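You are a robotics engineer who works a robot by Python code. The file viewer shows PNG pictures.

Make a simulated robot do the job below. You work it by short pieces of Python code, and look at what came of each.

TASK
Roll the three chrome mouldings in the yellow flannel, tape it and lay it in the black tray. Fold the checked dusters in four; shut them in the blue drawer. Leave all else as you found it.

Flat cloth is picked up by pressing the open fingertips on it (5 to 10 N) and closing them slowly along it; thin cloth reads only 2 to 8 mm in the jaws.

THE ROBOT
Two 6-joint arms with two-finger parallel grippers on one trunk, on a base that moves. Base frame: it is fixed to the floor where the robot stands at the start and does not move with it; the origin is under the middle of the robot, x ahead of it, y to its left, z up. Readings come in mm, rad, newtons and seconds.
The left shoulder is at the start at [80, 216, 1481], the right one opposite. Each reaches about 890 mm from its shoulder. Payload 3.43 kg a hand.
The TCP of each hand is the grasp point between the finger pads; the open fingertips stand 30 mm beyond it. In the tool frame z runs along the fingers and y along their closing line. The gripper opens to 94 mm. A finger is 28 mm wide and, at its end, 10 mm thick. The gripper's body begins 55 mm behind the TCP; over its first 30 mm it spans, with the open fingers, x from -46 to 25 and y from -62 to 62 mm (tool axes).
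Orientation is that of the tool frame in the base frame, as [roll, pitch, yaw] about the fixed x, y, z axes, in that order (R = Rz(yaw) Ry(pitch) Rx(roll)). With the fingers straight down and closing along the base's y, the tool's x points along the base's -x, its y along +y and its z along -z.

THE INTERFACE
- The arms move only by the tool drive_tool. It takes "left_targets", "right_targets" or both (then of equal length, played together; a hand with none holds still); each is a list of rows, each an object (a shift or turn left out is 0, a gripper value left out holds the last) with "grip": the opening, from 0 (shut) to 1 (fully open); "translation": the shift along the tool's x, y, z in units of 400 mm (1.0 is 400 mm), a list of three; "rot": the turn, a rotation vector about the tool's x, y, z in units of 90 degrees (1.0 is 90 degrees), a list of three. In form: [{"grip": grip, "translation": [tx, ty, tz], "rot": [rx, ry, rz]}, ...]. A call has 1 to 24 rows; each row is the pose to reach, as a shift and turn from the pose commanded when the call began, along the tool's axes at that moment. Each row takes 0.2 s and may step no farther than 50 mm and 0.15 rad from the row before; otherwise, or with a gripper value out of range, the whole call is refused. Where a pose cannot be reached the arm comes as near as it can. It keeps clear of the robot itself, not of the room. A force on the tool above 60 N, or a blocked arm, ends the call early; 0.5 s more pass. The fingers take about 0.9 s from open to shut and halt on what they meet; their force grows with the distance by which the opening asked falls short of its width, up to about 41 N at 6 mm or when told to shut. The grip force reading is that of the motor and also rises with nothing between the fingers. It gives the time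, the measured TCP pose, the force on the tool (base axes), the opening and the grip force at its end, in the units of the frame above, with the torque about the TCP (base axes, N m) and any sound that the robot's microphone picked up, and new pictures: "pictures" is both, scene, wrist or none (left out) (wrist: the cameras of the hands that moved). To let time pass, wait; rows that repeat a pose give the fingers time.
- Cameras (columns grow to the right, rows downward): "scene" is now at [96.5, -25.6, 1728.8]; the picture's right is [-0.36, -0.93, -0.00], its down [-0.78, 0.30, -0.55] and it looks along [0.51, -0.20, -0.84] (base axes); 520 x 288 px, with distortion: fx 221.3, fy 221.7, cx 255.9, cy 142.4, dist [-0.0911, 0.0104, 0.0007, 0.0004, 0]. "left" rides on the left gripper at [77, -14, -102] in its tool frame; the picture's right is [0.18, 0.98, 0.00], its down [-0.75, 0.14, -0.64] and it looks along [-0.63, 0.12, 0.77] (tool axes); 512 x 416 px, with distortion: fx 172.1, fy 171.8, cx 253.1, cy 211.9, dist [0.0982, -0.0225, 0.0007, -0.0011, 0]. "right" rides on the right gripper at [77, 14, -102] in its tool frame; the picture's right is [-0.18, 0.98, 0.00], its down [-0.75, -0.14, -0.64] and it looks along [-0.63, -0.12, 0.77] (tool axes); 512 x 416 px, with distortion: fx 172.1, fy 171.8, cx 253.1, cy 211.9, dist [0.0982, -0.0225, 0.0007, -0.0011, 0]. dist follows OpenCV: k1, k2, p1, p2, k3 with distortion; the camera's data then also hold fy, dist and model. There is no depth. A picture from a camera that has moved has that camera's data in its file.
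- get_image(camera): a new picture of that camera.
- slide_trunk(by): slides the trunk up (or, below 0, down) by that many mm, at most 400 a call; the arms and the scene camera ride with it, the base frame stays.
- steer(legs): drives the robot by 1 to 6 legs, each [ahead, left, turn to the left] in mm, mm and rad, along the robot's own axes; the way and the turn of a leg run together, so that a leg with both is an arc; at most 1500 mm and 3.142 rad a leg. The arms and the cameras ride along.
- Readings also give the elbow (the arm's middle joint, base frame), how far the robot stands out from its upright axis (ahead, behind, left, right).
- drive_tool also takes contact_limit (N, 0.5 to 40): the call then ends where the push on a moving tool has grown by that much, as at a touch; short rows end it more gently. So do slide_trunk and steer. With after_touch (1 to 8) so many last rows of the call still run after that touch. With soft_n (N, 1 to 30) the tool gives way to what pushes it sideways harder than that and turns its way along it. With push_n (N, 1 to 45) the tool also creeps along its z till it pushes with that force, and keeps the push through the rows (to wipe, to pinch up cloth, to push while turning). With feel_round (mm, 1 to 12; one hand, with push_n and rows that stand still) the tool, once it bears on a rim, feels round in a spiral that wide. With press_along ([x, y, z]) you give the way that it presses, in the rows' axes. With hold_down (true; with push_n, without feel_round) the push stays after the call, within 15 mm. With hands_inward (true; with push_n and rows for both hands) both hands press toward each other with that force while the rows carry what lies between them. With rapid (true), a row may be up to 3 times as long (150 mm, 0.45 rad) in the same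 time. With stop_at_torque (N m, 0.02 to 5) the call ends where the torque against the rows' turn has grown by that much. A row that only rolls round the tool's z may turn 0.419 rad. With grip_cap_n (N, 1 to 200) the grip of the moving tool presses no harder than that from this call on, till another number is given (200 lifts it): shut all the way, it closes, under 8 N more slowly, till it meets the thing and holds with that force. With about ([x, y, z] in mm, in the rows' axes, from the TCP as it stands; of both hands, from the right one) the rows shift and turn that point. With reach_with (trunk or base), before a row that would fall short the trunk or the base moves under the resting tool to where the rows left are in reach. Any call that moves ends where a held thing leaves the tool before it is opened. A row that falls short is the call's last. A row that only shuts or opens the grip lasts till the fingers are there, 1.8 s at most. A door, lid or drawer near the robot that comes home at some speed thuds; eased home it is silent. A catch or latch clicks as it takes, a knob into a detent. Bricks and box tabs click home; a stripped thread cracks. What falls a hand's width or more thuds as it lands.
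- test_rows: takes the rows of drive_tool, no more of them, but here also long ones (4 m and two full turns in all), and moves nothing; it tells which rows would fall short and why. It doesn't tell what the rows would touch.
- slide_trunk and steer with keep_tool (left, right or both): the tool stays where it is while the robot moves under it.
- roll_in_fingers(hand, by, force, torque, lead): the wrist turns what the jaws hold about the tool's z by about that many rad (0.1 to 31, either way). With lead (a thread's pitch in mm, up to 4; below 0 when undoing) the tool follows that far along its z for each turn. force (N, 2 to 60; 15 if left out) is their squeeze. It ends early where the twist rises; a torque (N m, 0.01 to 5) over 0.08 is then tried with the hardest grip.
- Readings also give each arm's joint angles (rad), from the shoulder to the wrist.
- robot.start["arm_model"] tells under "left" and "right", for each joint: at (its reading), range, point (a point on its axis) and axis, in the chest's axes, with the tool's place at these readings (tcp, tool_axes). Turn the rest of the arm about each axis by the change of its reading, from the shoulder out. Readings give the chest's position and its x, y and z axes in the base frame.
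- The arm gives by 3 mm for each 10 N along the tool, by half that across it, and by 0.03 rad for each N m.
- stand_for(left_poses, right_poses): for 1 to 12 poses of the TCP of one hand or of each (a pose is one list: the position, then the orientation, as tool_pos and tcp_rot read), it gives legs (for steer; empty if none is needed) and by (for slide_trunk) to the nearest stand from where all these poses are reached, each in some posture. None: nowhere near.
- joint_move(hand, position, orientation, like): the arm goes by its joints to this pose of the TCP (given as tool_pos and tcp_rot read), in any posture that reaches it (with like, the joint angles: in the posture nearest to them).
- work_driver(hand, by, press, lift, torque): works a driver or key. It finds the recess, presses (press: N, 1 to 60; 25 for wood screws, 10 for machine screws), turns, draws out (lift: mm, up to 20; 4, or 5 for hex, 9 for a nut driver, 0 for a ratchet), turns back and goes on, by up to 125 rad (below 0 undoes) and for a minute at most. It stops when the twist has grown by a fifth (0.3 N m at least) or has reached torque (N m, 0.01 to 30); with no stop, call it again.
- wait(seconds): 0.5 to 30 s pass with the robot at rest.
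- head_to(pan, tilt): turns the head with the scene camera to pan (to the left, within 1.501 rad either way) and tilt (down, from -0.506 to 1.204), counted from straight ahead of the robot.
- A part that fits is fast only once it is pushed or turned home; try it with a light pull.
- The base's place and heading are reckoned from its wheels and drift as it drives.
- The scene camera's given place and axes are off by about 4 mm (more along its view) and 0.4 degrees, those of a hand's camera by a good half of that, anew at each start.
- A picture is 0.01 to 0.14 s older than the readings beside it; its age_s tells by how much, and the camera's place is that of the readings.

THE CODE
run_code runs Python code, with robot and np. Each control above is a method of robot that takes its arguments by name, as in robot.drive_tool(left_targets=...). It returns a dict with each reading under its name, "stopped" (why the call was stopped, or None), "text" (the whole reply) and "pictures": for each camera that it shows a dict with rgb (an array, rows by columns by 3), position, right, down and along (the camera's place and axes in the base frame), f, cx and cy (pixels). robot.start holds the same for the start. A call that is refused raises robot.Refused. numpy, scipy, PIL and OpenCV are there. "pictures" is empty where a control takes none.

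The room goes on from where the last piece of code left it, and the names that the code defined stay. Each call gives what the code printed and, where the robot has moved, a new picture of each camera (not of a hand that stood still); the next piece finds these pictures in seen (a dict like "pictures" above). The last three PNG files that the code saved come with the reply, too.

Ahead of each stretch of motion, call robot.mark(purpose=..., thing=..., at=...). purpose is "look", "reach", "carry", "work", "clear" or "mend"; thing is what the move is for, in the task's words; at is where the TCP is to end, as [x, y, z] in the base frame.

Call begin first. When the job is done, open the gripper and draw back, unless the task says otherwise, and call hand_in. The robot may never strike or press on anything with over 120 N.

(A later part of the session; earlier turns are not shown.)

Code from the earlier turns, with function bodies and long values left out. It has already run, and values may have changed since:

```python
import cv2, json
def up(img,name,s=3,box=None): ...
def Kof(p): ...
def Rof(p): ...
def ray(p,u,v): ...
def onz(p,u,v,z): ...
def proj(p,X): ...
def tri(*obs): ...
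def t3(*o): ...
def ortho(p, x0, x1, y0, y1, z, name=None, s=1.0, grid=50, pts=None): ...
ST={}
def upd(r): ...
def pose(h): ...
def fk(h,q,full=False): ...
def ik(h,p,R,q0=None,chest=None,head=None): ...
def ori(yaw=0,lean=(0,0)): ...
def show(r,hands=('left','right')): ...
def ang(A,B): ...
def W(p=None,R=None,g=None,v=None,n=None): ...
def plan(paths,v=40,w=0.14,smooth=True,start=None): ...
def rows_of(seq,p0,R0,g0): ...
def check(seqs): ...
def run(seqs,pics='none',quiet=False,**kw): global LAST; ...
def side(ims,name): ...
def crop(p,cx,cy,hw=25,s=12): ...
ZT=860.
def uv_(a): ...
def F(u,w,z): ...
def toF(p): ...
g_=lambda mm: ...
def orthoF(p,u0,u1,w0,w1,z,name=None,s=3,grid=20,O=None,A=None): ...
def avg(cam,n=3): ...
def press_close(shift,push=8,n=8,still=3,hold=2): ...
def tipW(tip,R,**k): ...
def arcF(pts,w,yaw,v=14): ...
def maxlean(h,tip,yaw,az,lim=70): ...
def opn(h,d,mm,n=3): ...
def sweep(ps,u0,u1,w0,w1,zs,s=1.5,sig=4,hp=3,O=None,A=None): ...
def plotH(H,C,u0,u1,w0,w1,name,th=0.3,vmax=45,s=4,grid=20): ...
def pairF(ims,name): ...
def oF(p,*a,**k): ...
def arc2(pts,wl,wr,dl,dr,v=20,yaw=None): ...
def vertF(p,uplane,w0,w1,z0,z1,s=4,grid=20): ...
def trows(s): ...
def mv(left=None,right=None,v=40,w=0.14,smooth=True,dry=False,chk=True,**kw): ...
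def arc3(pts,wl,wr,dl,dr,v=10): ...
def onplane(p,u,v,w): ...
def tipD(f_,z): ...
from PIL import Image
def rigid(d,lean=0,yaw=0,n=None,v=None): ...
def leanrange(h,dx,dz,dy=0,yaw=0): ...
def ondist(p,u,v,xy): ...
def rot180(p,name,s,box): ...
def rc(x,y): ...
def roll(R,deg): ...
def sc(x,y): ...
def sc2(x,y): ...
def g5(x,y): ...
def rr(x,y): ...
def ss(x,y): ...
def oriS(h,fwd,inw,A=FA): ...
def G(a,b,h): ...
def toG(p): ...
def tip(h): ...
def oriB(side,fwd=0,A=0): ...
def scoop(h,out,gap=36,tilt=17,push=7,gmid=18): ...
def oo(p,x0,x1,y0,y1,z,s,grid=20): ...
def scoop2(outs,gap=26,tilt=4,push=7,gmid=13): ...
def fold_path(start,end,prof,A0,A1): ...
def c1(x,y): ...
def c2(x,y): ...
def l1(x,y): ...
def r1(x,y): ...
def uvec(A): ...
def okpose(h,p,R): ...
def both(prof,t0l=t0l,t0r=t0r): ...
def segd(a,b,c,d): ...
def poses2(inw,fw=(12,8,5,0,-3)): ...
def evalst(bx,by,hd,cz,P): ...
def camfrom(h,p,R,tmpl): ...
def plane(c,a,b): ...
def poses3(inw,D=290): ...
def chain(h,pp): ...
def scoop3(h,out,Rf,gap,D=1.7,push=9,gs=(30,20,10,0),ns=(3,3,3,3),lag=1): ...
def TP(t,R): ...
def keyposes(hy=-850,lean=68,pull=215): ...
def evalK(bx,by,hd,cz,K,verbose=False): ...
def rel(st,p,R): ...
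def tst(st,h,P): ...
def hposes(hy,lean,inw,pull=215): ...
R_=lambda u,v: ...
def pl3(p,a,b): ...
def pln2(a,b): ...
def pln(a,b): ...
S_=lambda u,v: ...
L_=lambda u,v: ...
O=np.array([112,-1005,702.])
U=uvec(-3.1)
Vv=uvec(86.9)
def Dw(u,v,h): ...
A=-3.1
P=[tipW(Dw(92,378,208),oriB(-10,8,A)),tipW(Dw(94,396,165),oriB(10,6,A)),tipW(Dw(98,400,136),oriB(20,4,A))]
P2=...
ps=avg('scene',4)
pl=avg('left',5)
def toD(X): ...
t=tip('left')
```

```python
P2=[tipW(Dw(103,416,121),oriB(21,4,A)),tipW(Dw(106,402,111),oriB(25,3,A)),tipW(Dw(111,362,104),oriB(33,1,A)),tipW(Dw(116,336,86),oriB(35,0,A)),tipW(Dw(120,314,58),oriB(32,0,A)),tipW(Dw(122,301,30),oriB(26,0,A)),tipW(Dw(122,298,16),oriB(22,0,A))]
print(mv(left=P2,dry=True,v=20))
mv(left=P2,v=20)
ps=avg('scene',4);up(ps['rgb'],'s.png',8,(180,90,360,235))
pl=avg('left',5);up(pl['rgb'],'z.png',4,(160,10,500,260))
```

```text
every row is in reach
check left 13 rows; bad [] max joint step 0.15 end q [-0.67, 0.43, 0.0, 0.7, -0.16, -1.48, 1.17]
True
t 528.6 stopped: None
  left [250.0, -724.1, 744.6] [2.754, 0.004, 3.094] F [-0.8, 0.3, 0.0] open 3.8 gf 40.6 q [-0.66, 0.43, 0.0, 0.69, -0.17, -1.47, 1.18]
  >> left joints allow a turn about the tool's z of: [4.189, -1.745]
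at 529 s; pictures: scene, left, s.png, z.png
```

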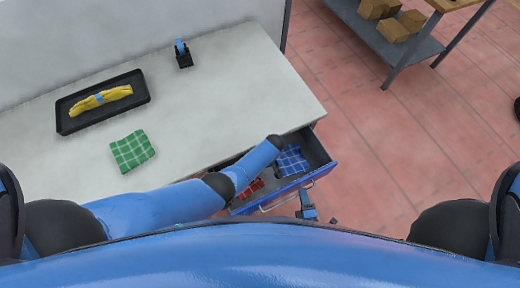

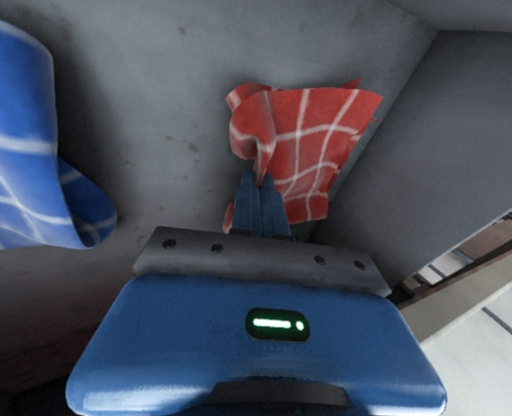

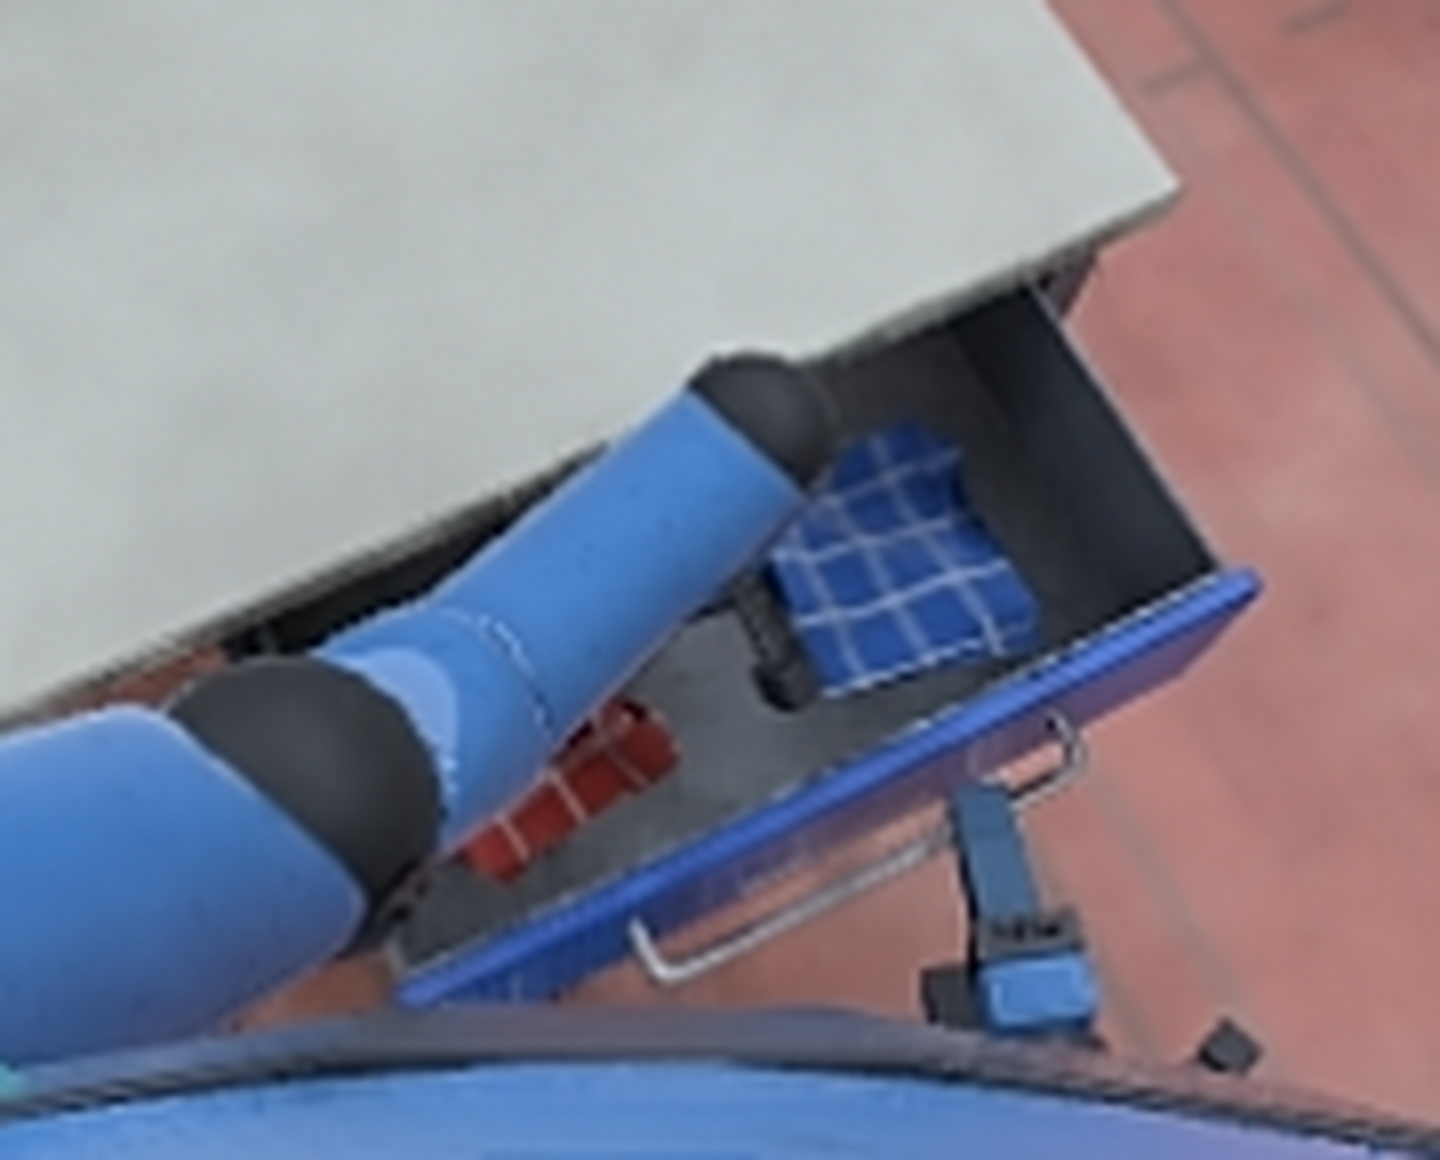

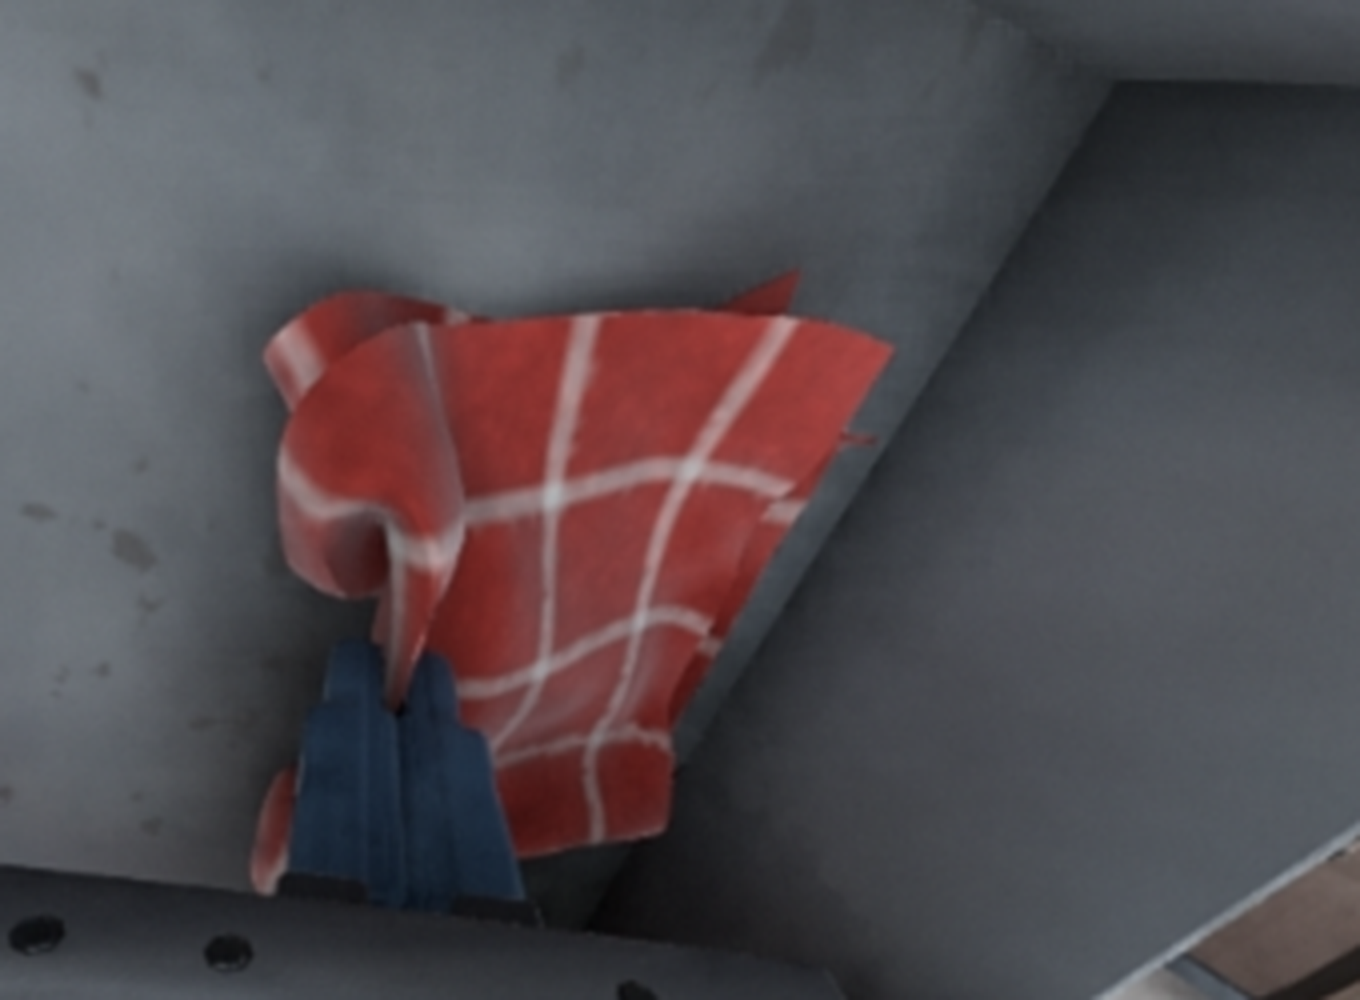

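```python
t=tip('left')
P=[tipW(t-Vv*14+[0,0,2],oriB(14,0,A),g=g_(30),n=3),tipW(t-Vv*40+[0,0,4],oriB(10,0,A),n=3),tipW(Dw(122,262,80),oriB(4,0,A)),tipW(Dw(122,310,195),oriB(-8,4,A),g=g_(38))]
print(mv(left=P,dry=True,v=36))
robot.mark(purpose='clear',thing='red checked duster',at=P[-1]['p'].tolist())
mv(left=P,v=36)
ps=avg('scene',4);pl=avg('left',5)
a=oo(pl,110,350,-1020,-540,712,3,20);Image.fromarray(a).save('in.png')
b=oo(ps,420,640,-430,-200,868,4,20)
```

```text
every row is in reach
check left 12 rows; bad [] max joint step 0.23 end q [-0.54, -0.05, 0.0, 1.96, 0.02, -1.76, 1.0]
True
t 531.4 stopped: None
  left [248.8, -698.0, 926.9] [-3.002, 0.073, 3.084] F [1.4, -1.8, 0.1] open 38.1 gf 0.1 q [-0.54, -0.05, 0.0, 1.97, 0.02, -1.76, 0.99]
  >> left joints allow a turn about the tool's z of: [4.014, -1.92]
at 531 s; pictures: scene, left, in.png, _t.png
```

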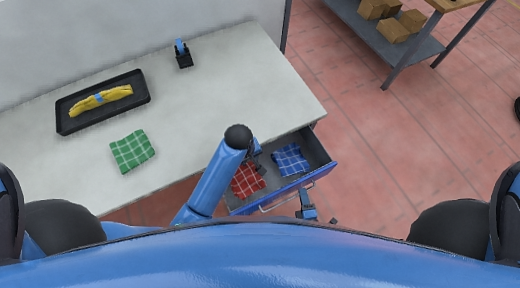

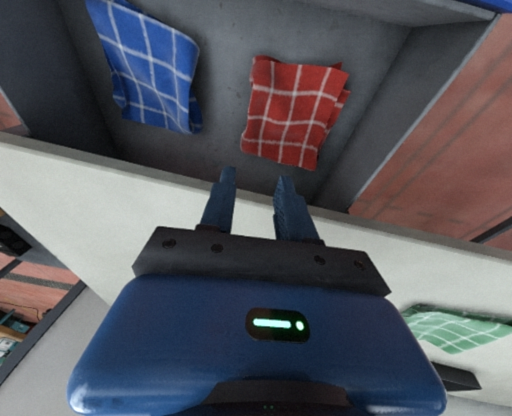

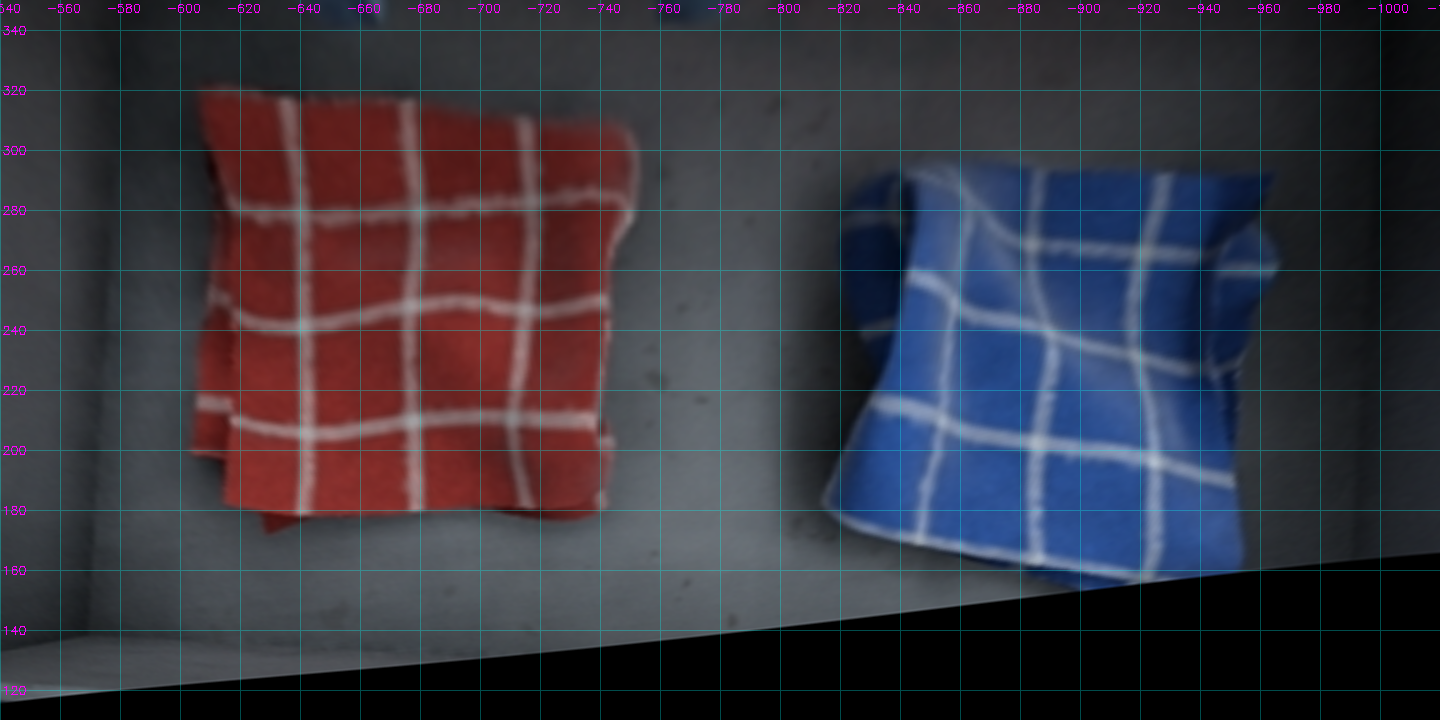

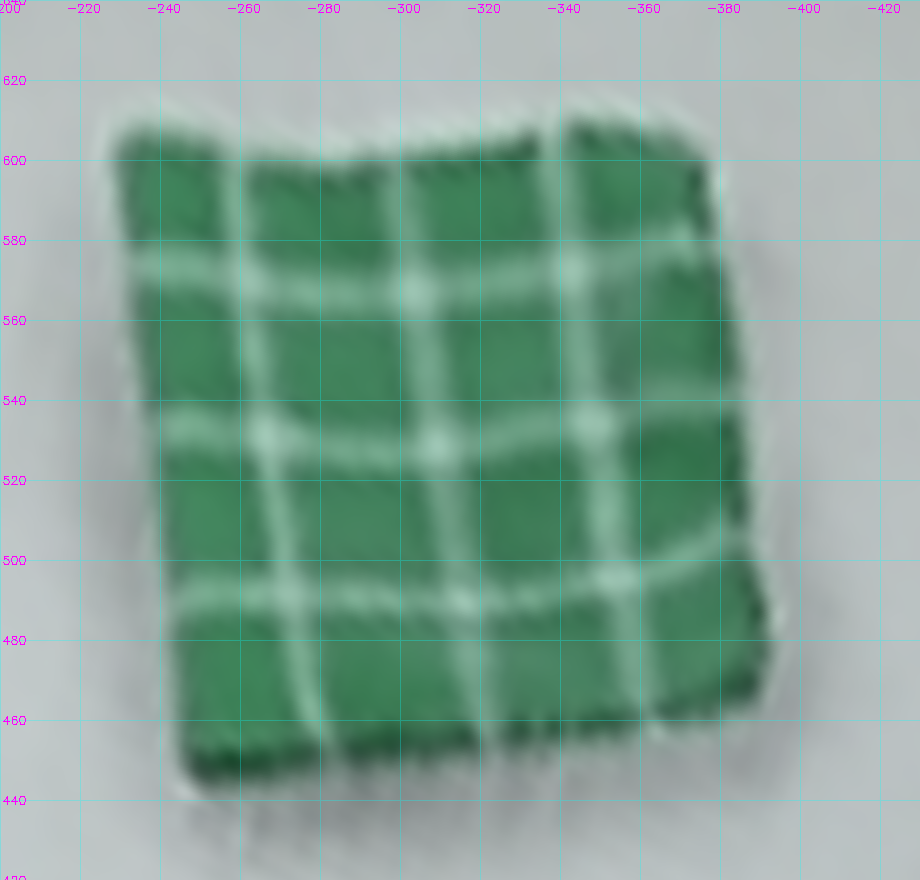

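```python
def bright(p,box,s,name,gain=2.2):
    x0,y0,x1,y1=box;im=cv2.resize(p['rgb'][y0:y1,x0:x1],None,fx=s,fy=s,interpolation=cv2.INTER_CUBIC).astype(float)
    im=np.clip(255*(im/255*gain)**.85,0,255).astype(np.uint8);Image.fromarray(im).save(name);return im
pl=avg('left',10);ps=avg('scene',10)
bright(pl,(70,0,220,150),7,'z.png',1.8);bright(ps,(265,135,315,185),20,'s.png',1.8)
print(pl['position'])
```

```text
[ 162.75940986 -695.98880346 1024.28577651]
at 531 s; pictures: z.png, s.png
```

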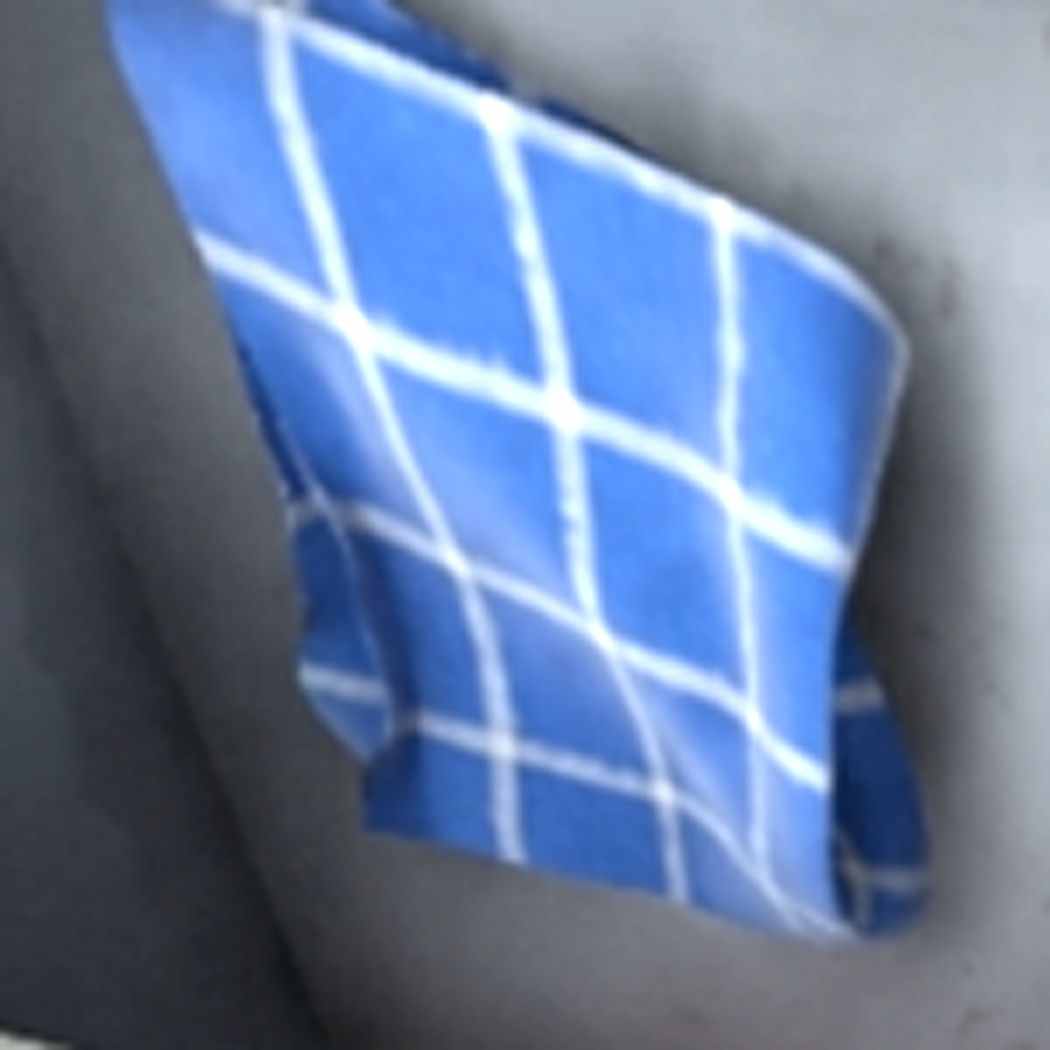

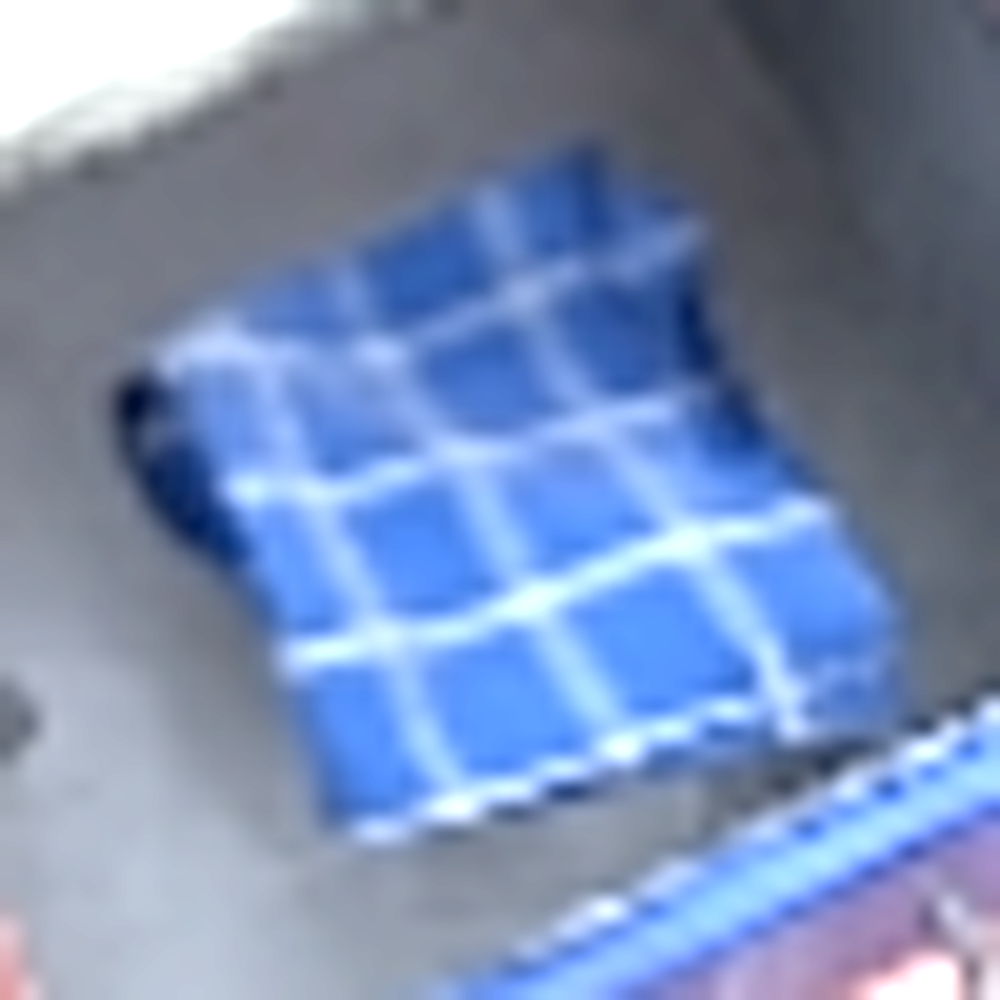

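```python
Rv=oriB(0,0,A)
P=[tipW(Dw(117,240,80),Rv),tipW(Dw(116,229,30),Rv,n=2),tipW(Dw(116,229,6),Rv,n=2)]
P2=[tipW(Dw(116,229,6),Rv,g=1.0,n=6)]
print(mv(left=P+P2,dry=True,v=36))
robot.mark(purpose='work',thing='folded dusters in the blue drawer',at=P[-1]['p'].tolist())
mv(left=P,v=36)
if abs(ST['left_contact_force'][2])<6: mv(left=P2,smooth=False)
pl=avg('left',5);bright(pl,(0,0,512,280),3,'z.png',1.5)
ps=avg('scene',4);up(ps['rgb'],'s.png',8,(180,90,360,235))
```

```text
every row is in reach
check left 14 rows; bad [] max joint step 0.19 end q [-0.66, 0.32, 0.0, 0.89, -0.0, -1.21, 1.12]
True
t 533.4 stopped: None
  left [239.8, -783.0, 738.2] [3.14, -0.007, 3.086] F [-0.3, -0.5, 0.8] open 38.1 gf 0.0 q [-0.66, 0.33, 0.0, 0.89, 0.0, -1.22, 1.12]
  >> left joints allow a turn about the tool's z of: [4.014, -1.745]
t 534.7 stopped: None
  left [240.3, -782.8, 737.5] [-3.14, -0.002, 3.086] F [-1.2, 0.2, -0.2] open 94.1 gf 0.2 q [-0.66, 0.33, 0.0, 0.89, 0.0, -1.21, 1.12]
  >> left joints allow a turn about the tool's z of: [4.014, -1.745]
at 535 s; pictures: scene, left, z.png, s.png
```

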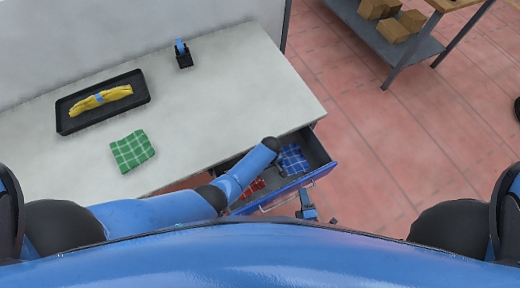

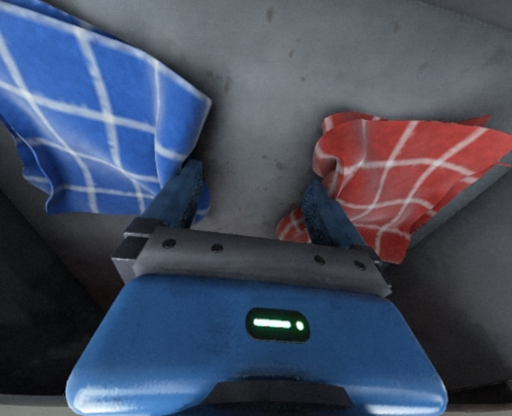

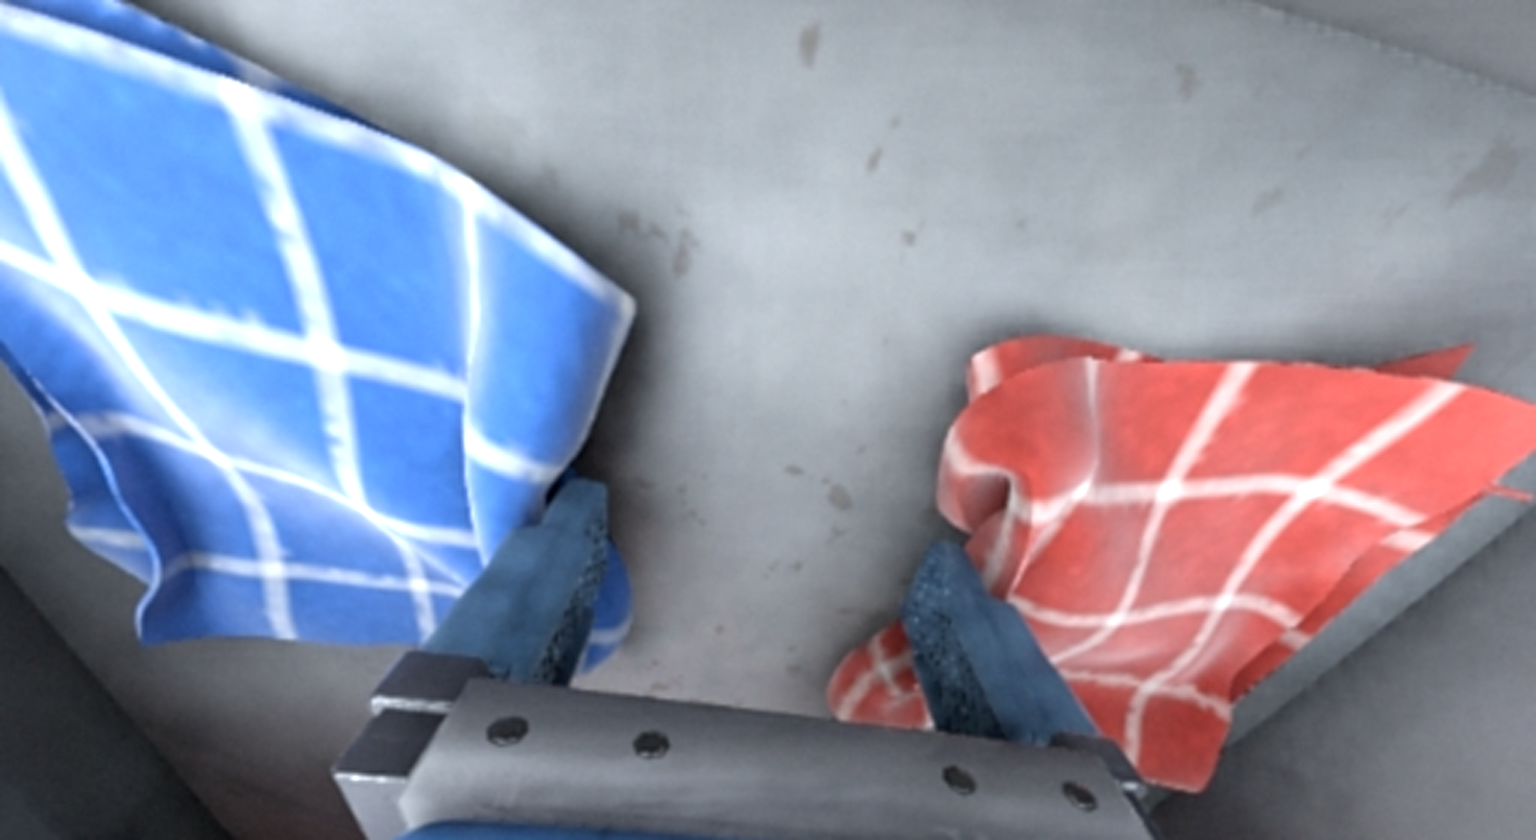

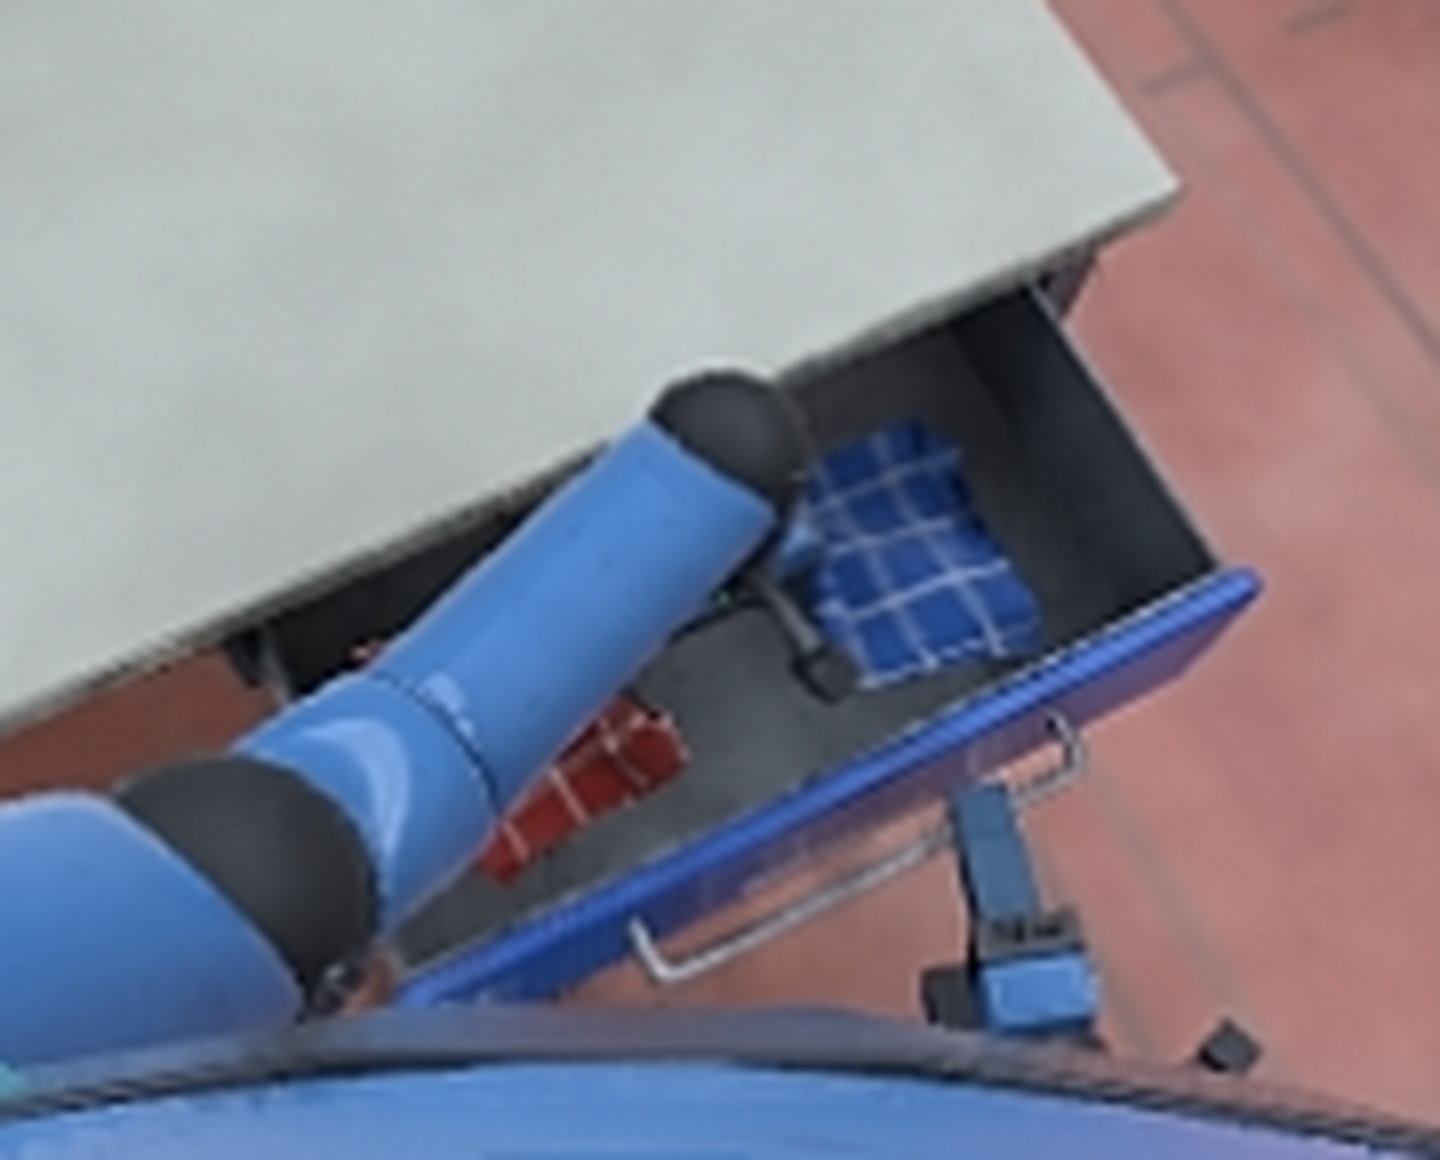

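```python
P=[tipW(Dw(116,229,7),Rv,g=g_(38),n=3),tipW(Dw(118,240,80),Rv),tipW(Dw(122,290,195),oriB(-8,4,A))]
robot.mark(purpose='clear',thing='folded dusters in the blue drawer',at=P[-1]['p'].tolist())
mv(left=P,v=38)
pl=avg('left',6);a=oo(pl,110,350,-1020,-540,712,3,20);bright(pl,(60,0,420,200),4,'z.png',1.5)
```

```text
t 537.1 stopped: None
  left [246.7, -716.7, 926.7] [-3.0, 0.073, 3.091] F [-0.6, -0.1, 0.5] open 38.4 gf 0.0 q [-0.57, -0.01, 0.0, 1.92, 0.01, -1.75, 1.03]
  >> left joints allow a turn about the tool's z of: [4.014, -1.92]
at 537 s; pictures: scene, left, _t.png, z.png
```

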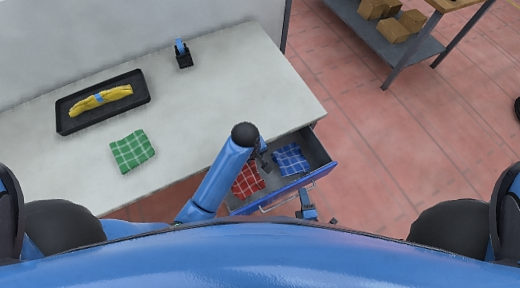

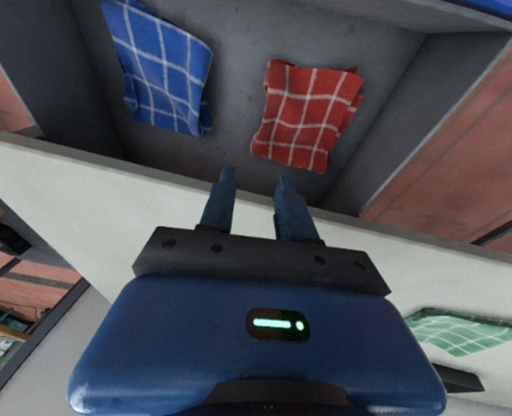

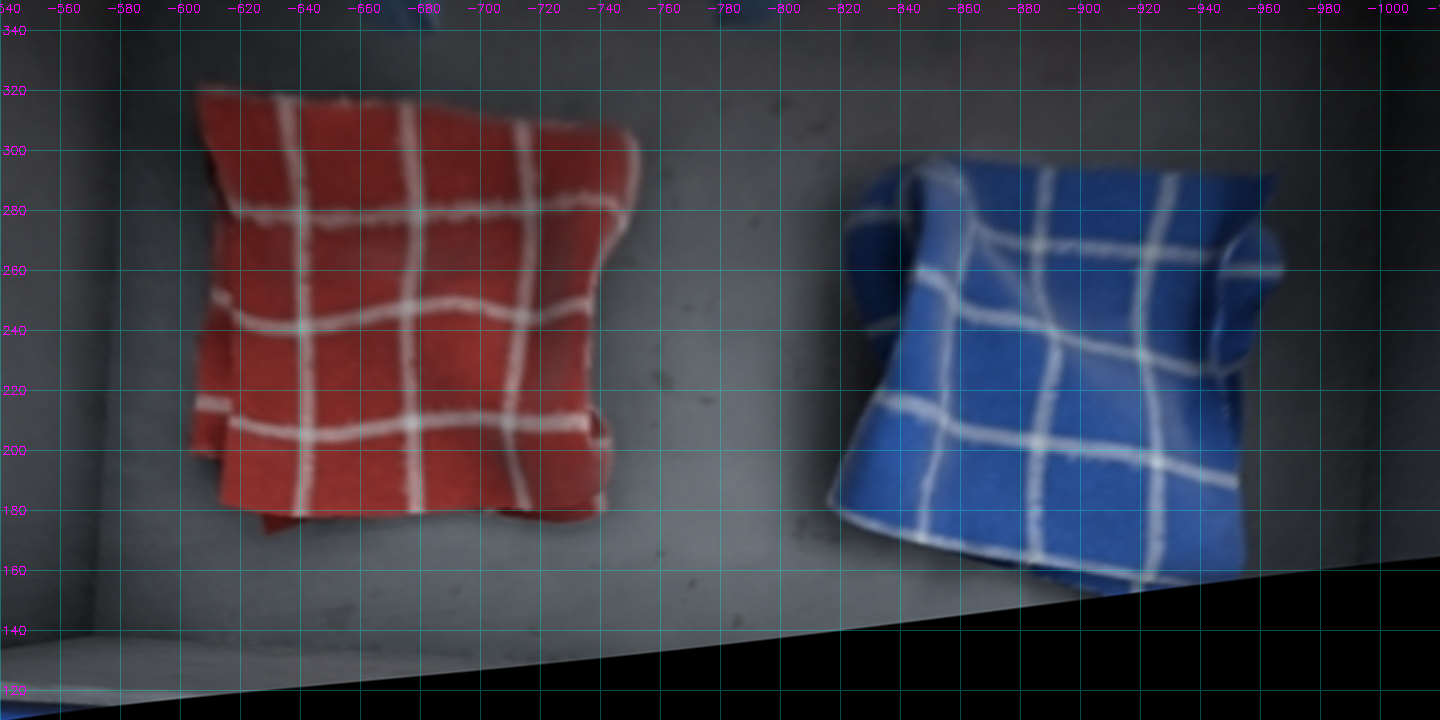

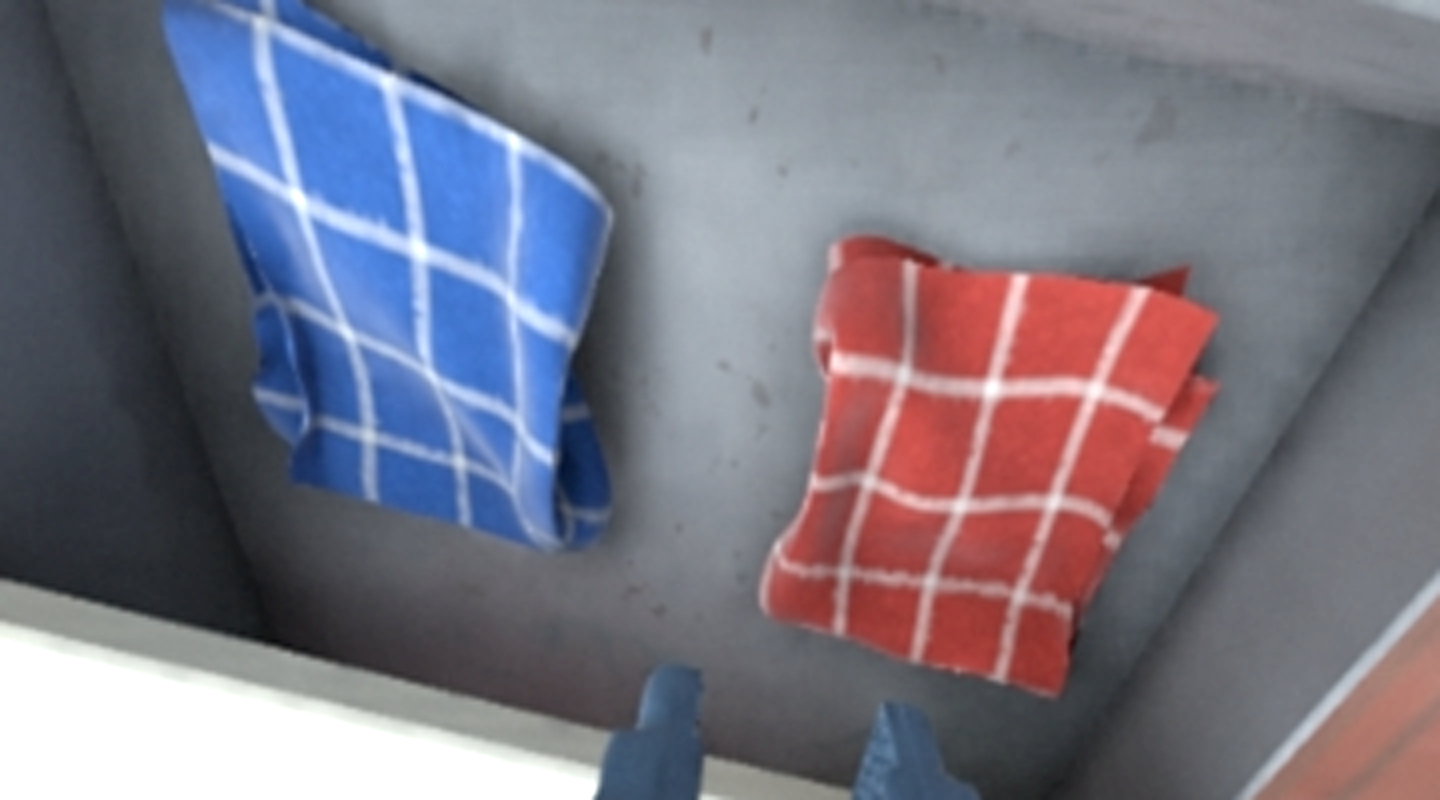

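```python
RG=oriB(-3.5,0,6)
P=[tipW([340,-560,ZT+62],oriB(-8,10,0)),tipW([480,-320,ZT+62],oriB(-5,5,4)),tipW([528,-253,ZT+38],RG)]
print(mv(left=P,dry=True,v=45))
robot.mark(purpose='reach',thing='green checked duster',at=P[-1]['p'].tolist())
mv(left=P,v=45)
pl=avg('left',5);a=oo(pl,430,630,-400,-200,866,4,10);print(tip('left'))
```

```text
every row is in reach
check left 14 rows; bad [] max joint step 0.2 end q [0.82, 0.35, 0.0, 1.46, 0.06, -1.82, -0.18]
True
t 540.5 stopped: None
  left [526.4, -251.2, 930.1] [-3.084, 0.005, -3.035] F [0.4, 0.2, 1.1] open 38.4 gf 0.1 q [0.82, 0.35, 0.0, 1.48, 0.06, -1.83, -0.18]
  >> left joints allow a turn about the tool's z of: [2.793, -3.142]
[ 526.7326192  -252.9010917   900.15011433]
at 541 s; pictures: scene, left, _t.png
```

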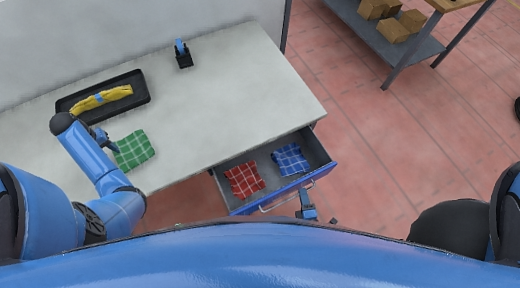

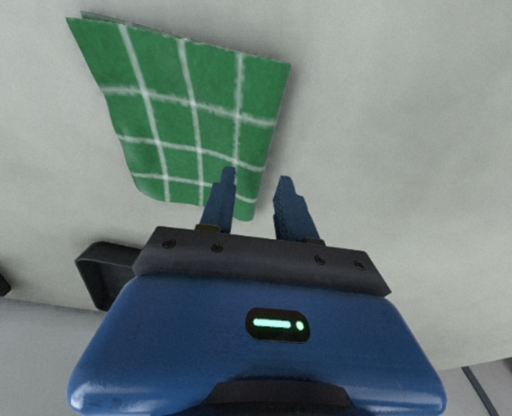

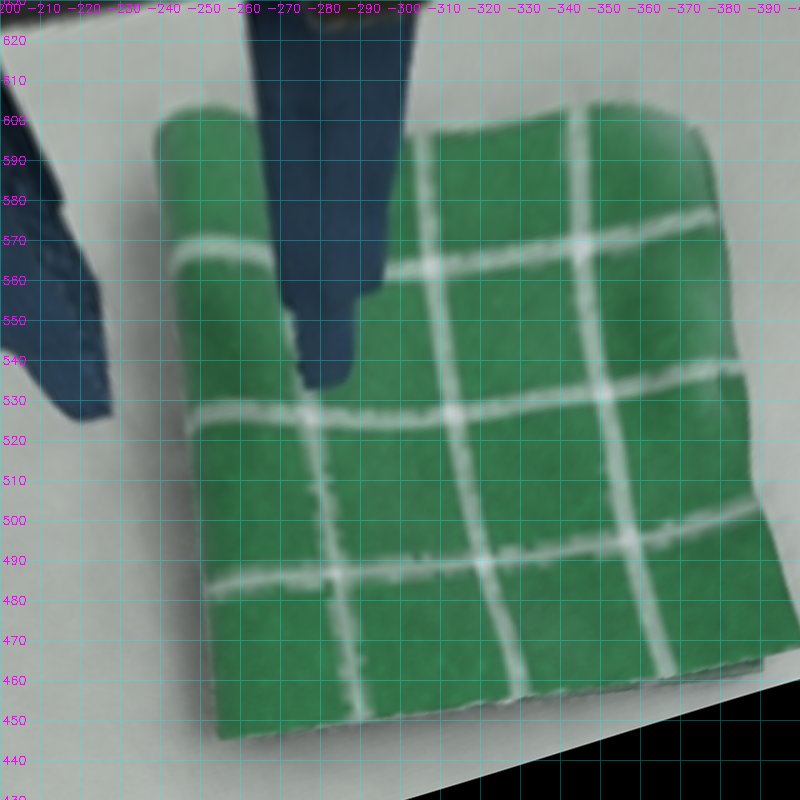

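```python
robot.mark(purpose='reach',thing='green checked duster',at=[532,-258,ZT+38])
mv(left=[tipW([532,-260.5,ZT+8],RG,n=3)],smooth=False)
scoop3('left',uvec(96),lambda t:oriB(-t,0,6),38,D=2.7,push=7,gs=(26,14,0),ns=(3,3,3))
print(tip('left'))
pl=avg('left',5);up(pl['rgb'],'z.png',4,(60,0,380,270))
```

```text
t 541.7 stopped: None
  left [532.1, -259.0, 897.1] [-3.081, -0.005, -3.035] F [1.2, -0.2, 0.7] open 38.4 gf 0.1 q [0.8, 0.35, 0.0, 1.36, 0.06, -1.73, -0.17]
  >> left joints allow a turn about the tool's z of: [2.793, -3.142]
t 545.1 stopped: None
  left [534.0, -274.2, 892.2] [-2.985, 0.009, -3.044] F [-0.1, 0.9, 7.0] open 4.2 gf 40.9 q [0.81, 0.35, 0.0, 1.35, 0.16, -1.72, -0.18]
  >> left joints allow a turn about the tool's z of: [2.793, -3.142]
[ 534.72129668 -278.83035533  862.56826801]
at 545 s; pictures: scene, left, z.png
```

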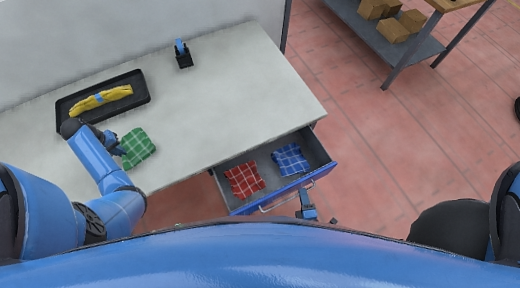

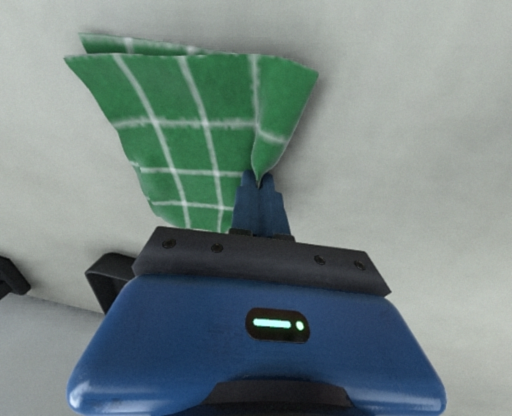

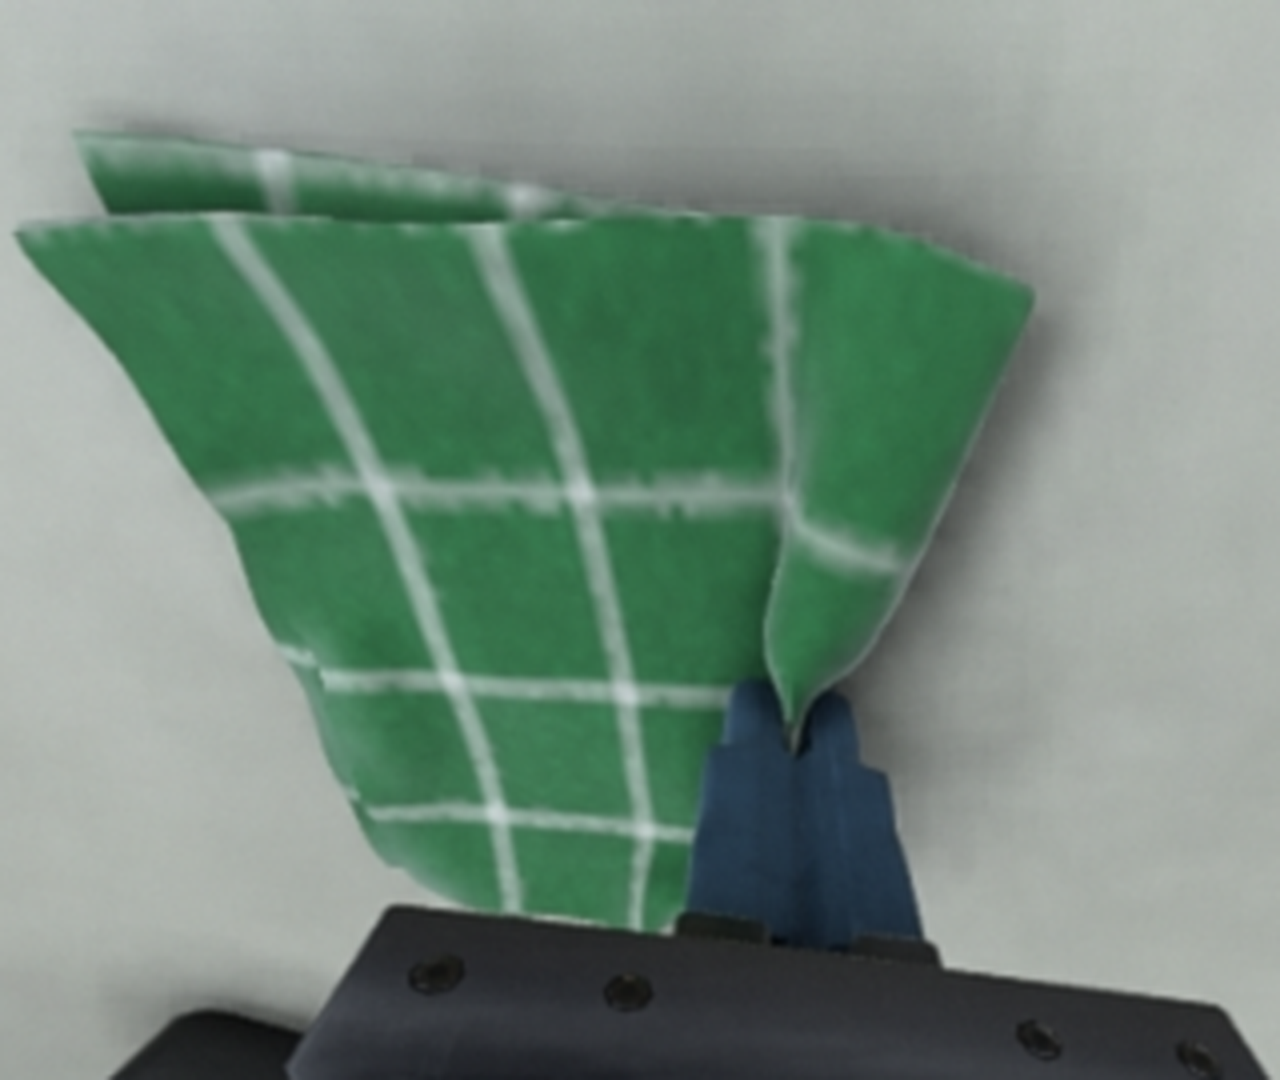

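```python
P=[tipW([534,-277,ZT+28],oriB(-18,0,6)),tipW([525,-275,ZT+85],oriB(-38,2,5)),tipW([495,-300,ZT+145],oriB(-52,5,3)),tipW([400,-500,ZT+160],oriB(-56,5,0)),tipW(Dw(120,290,305),oriB(-55,2,A)),tipW(Dw(99,236,255),oriB(-52,0,A)),tipW(Dw(100,226,185),oriB(-50,0,A)),tipW(Dw(108,226,138),oriB(-50,0,A))]
print(mv(left=P,dry=True,v=36))
robot.mark(purpose='carry',thing='green checked duster',at=Dw(110,325,62).tolist())
mv(left=P,v=36)
ps=avg('scene',4);up(ps['rgb'],'s.png',8,(180,90,360,235))
pl=avg('left',5);bright(pl,(120,0,480,280),4,'z.png',1.3)
```

```text
left hand would fall short: row 5, 6, 7, 8, 9, 10, 11, 12 (row 5: joint 5 at its end (1 is at the shoulder); short by 12.0 mm and 0.035 rad; another posture of the arm reaches the last pose; with reach_with the robot looks for a place from which the rows are in reach)
check left 29 rows; bad [(5, 8.0), (6, 19.8), (7, 21.8), (8, 19.3), (9, 15.4), (10, 10.0), (11, 3.3)] max joint step 0.15 end q [-0.41, -0.19, 0.0, 1.67, 0.7, -0.87, 0.57]
False
Traceback (most recent call last):
  File "code230", line 4, in <module>
    mv(left=P,v=36)
    ~~^^^^^^^^^^^^^
  File "code47", line 11, in mv
    if 'would fall short' in t: raise RuntimeError(t)
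                                ^^^^^^^^^^^^^^^^^^^^^
RuntimeError: left hand would fall short: row 5, 6, 7, 8, 9, 10, 11, 12 (row 5: joint 5 at its end (1 is at the shoulder); short by 12.0 mm and 0.035 rad; another posture of the arm reaches the last pose; with reach_with the robot looks for a place from which the rows are in reach)
at 545 s; pictures: scene
```

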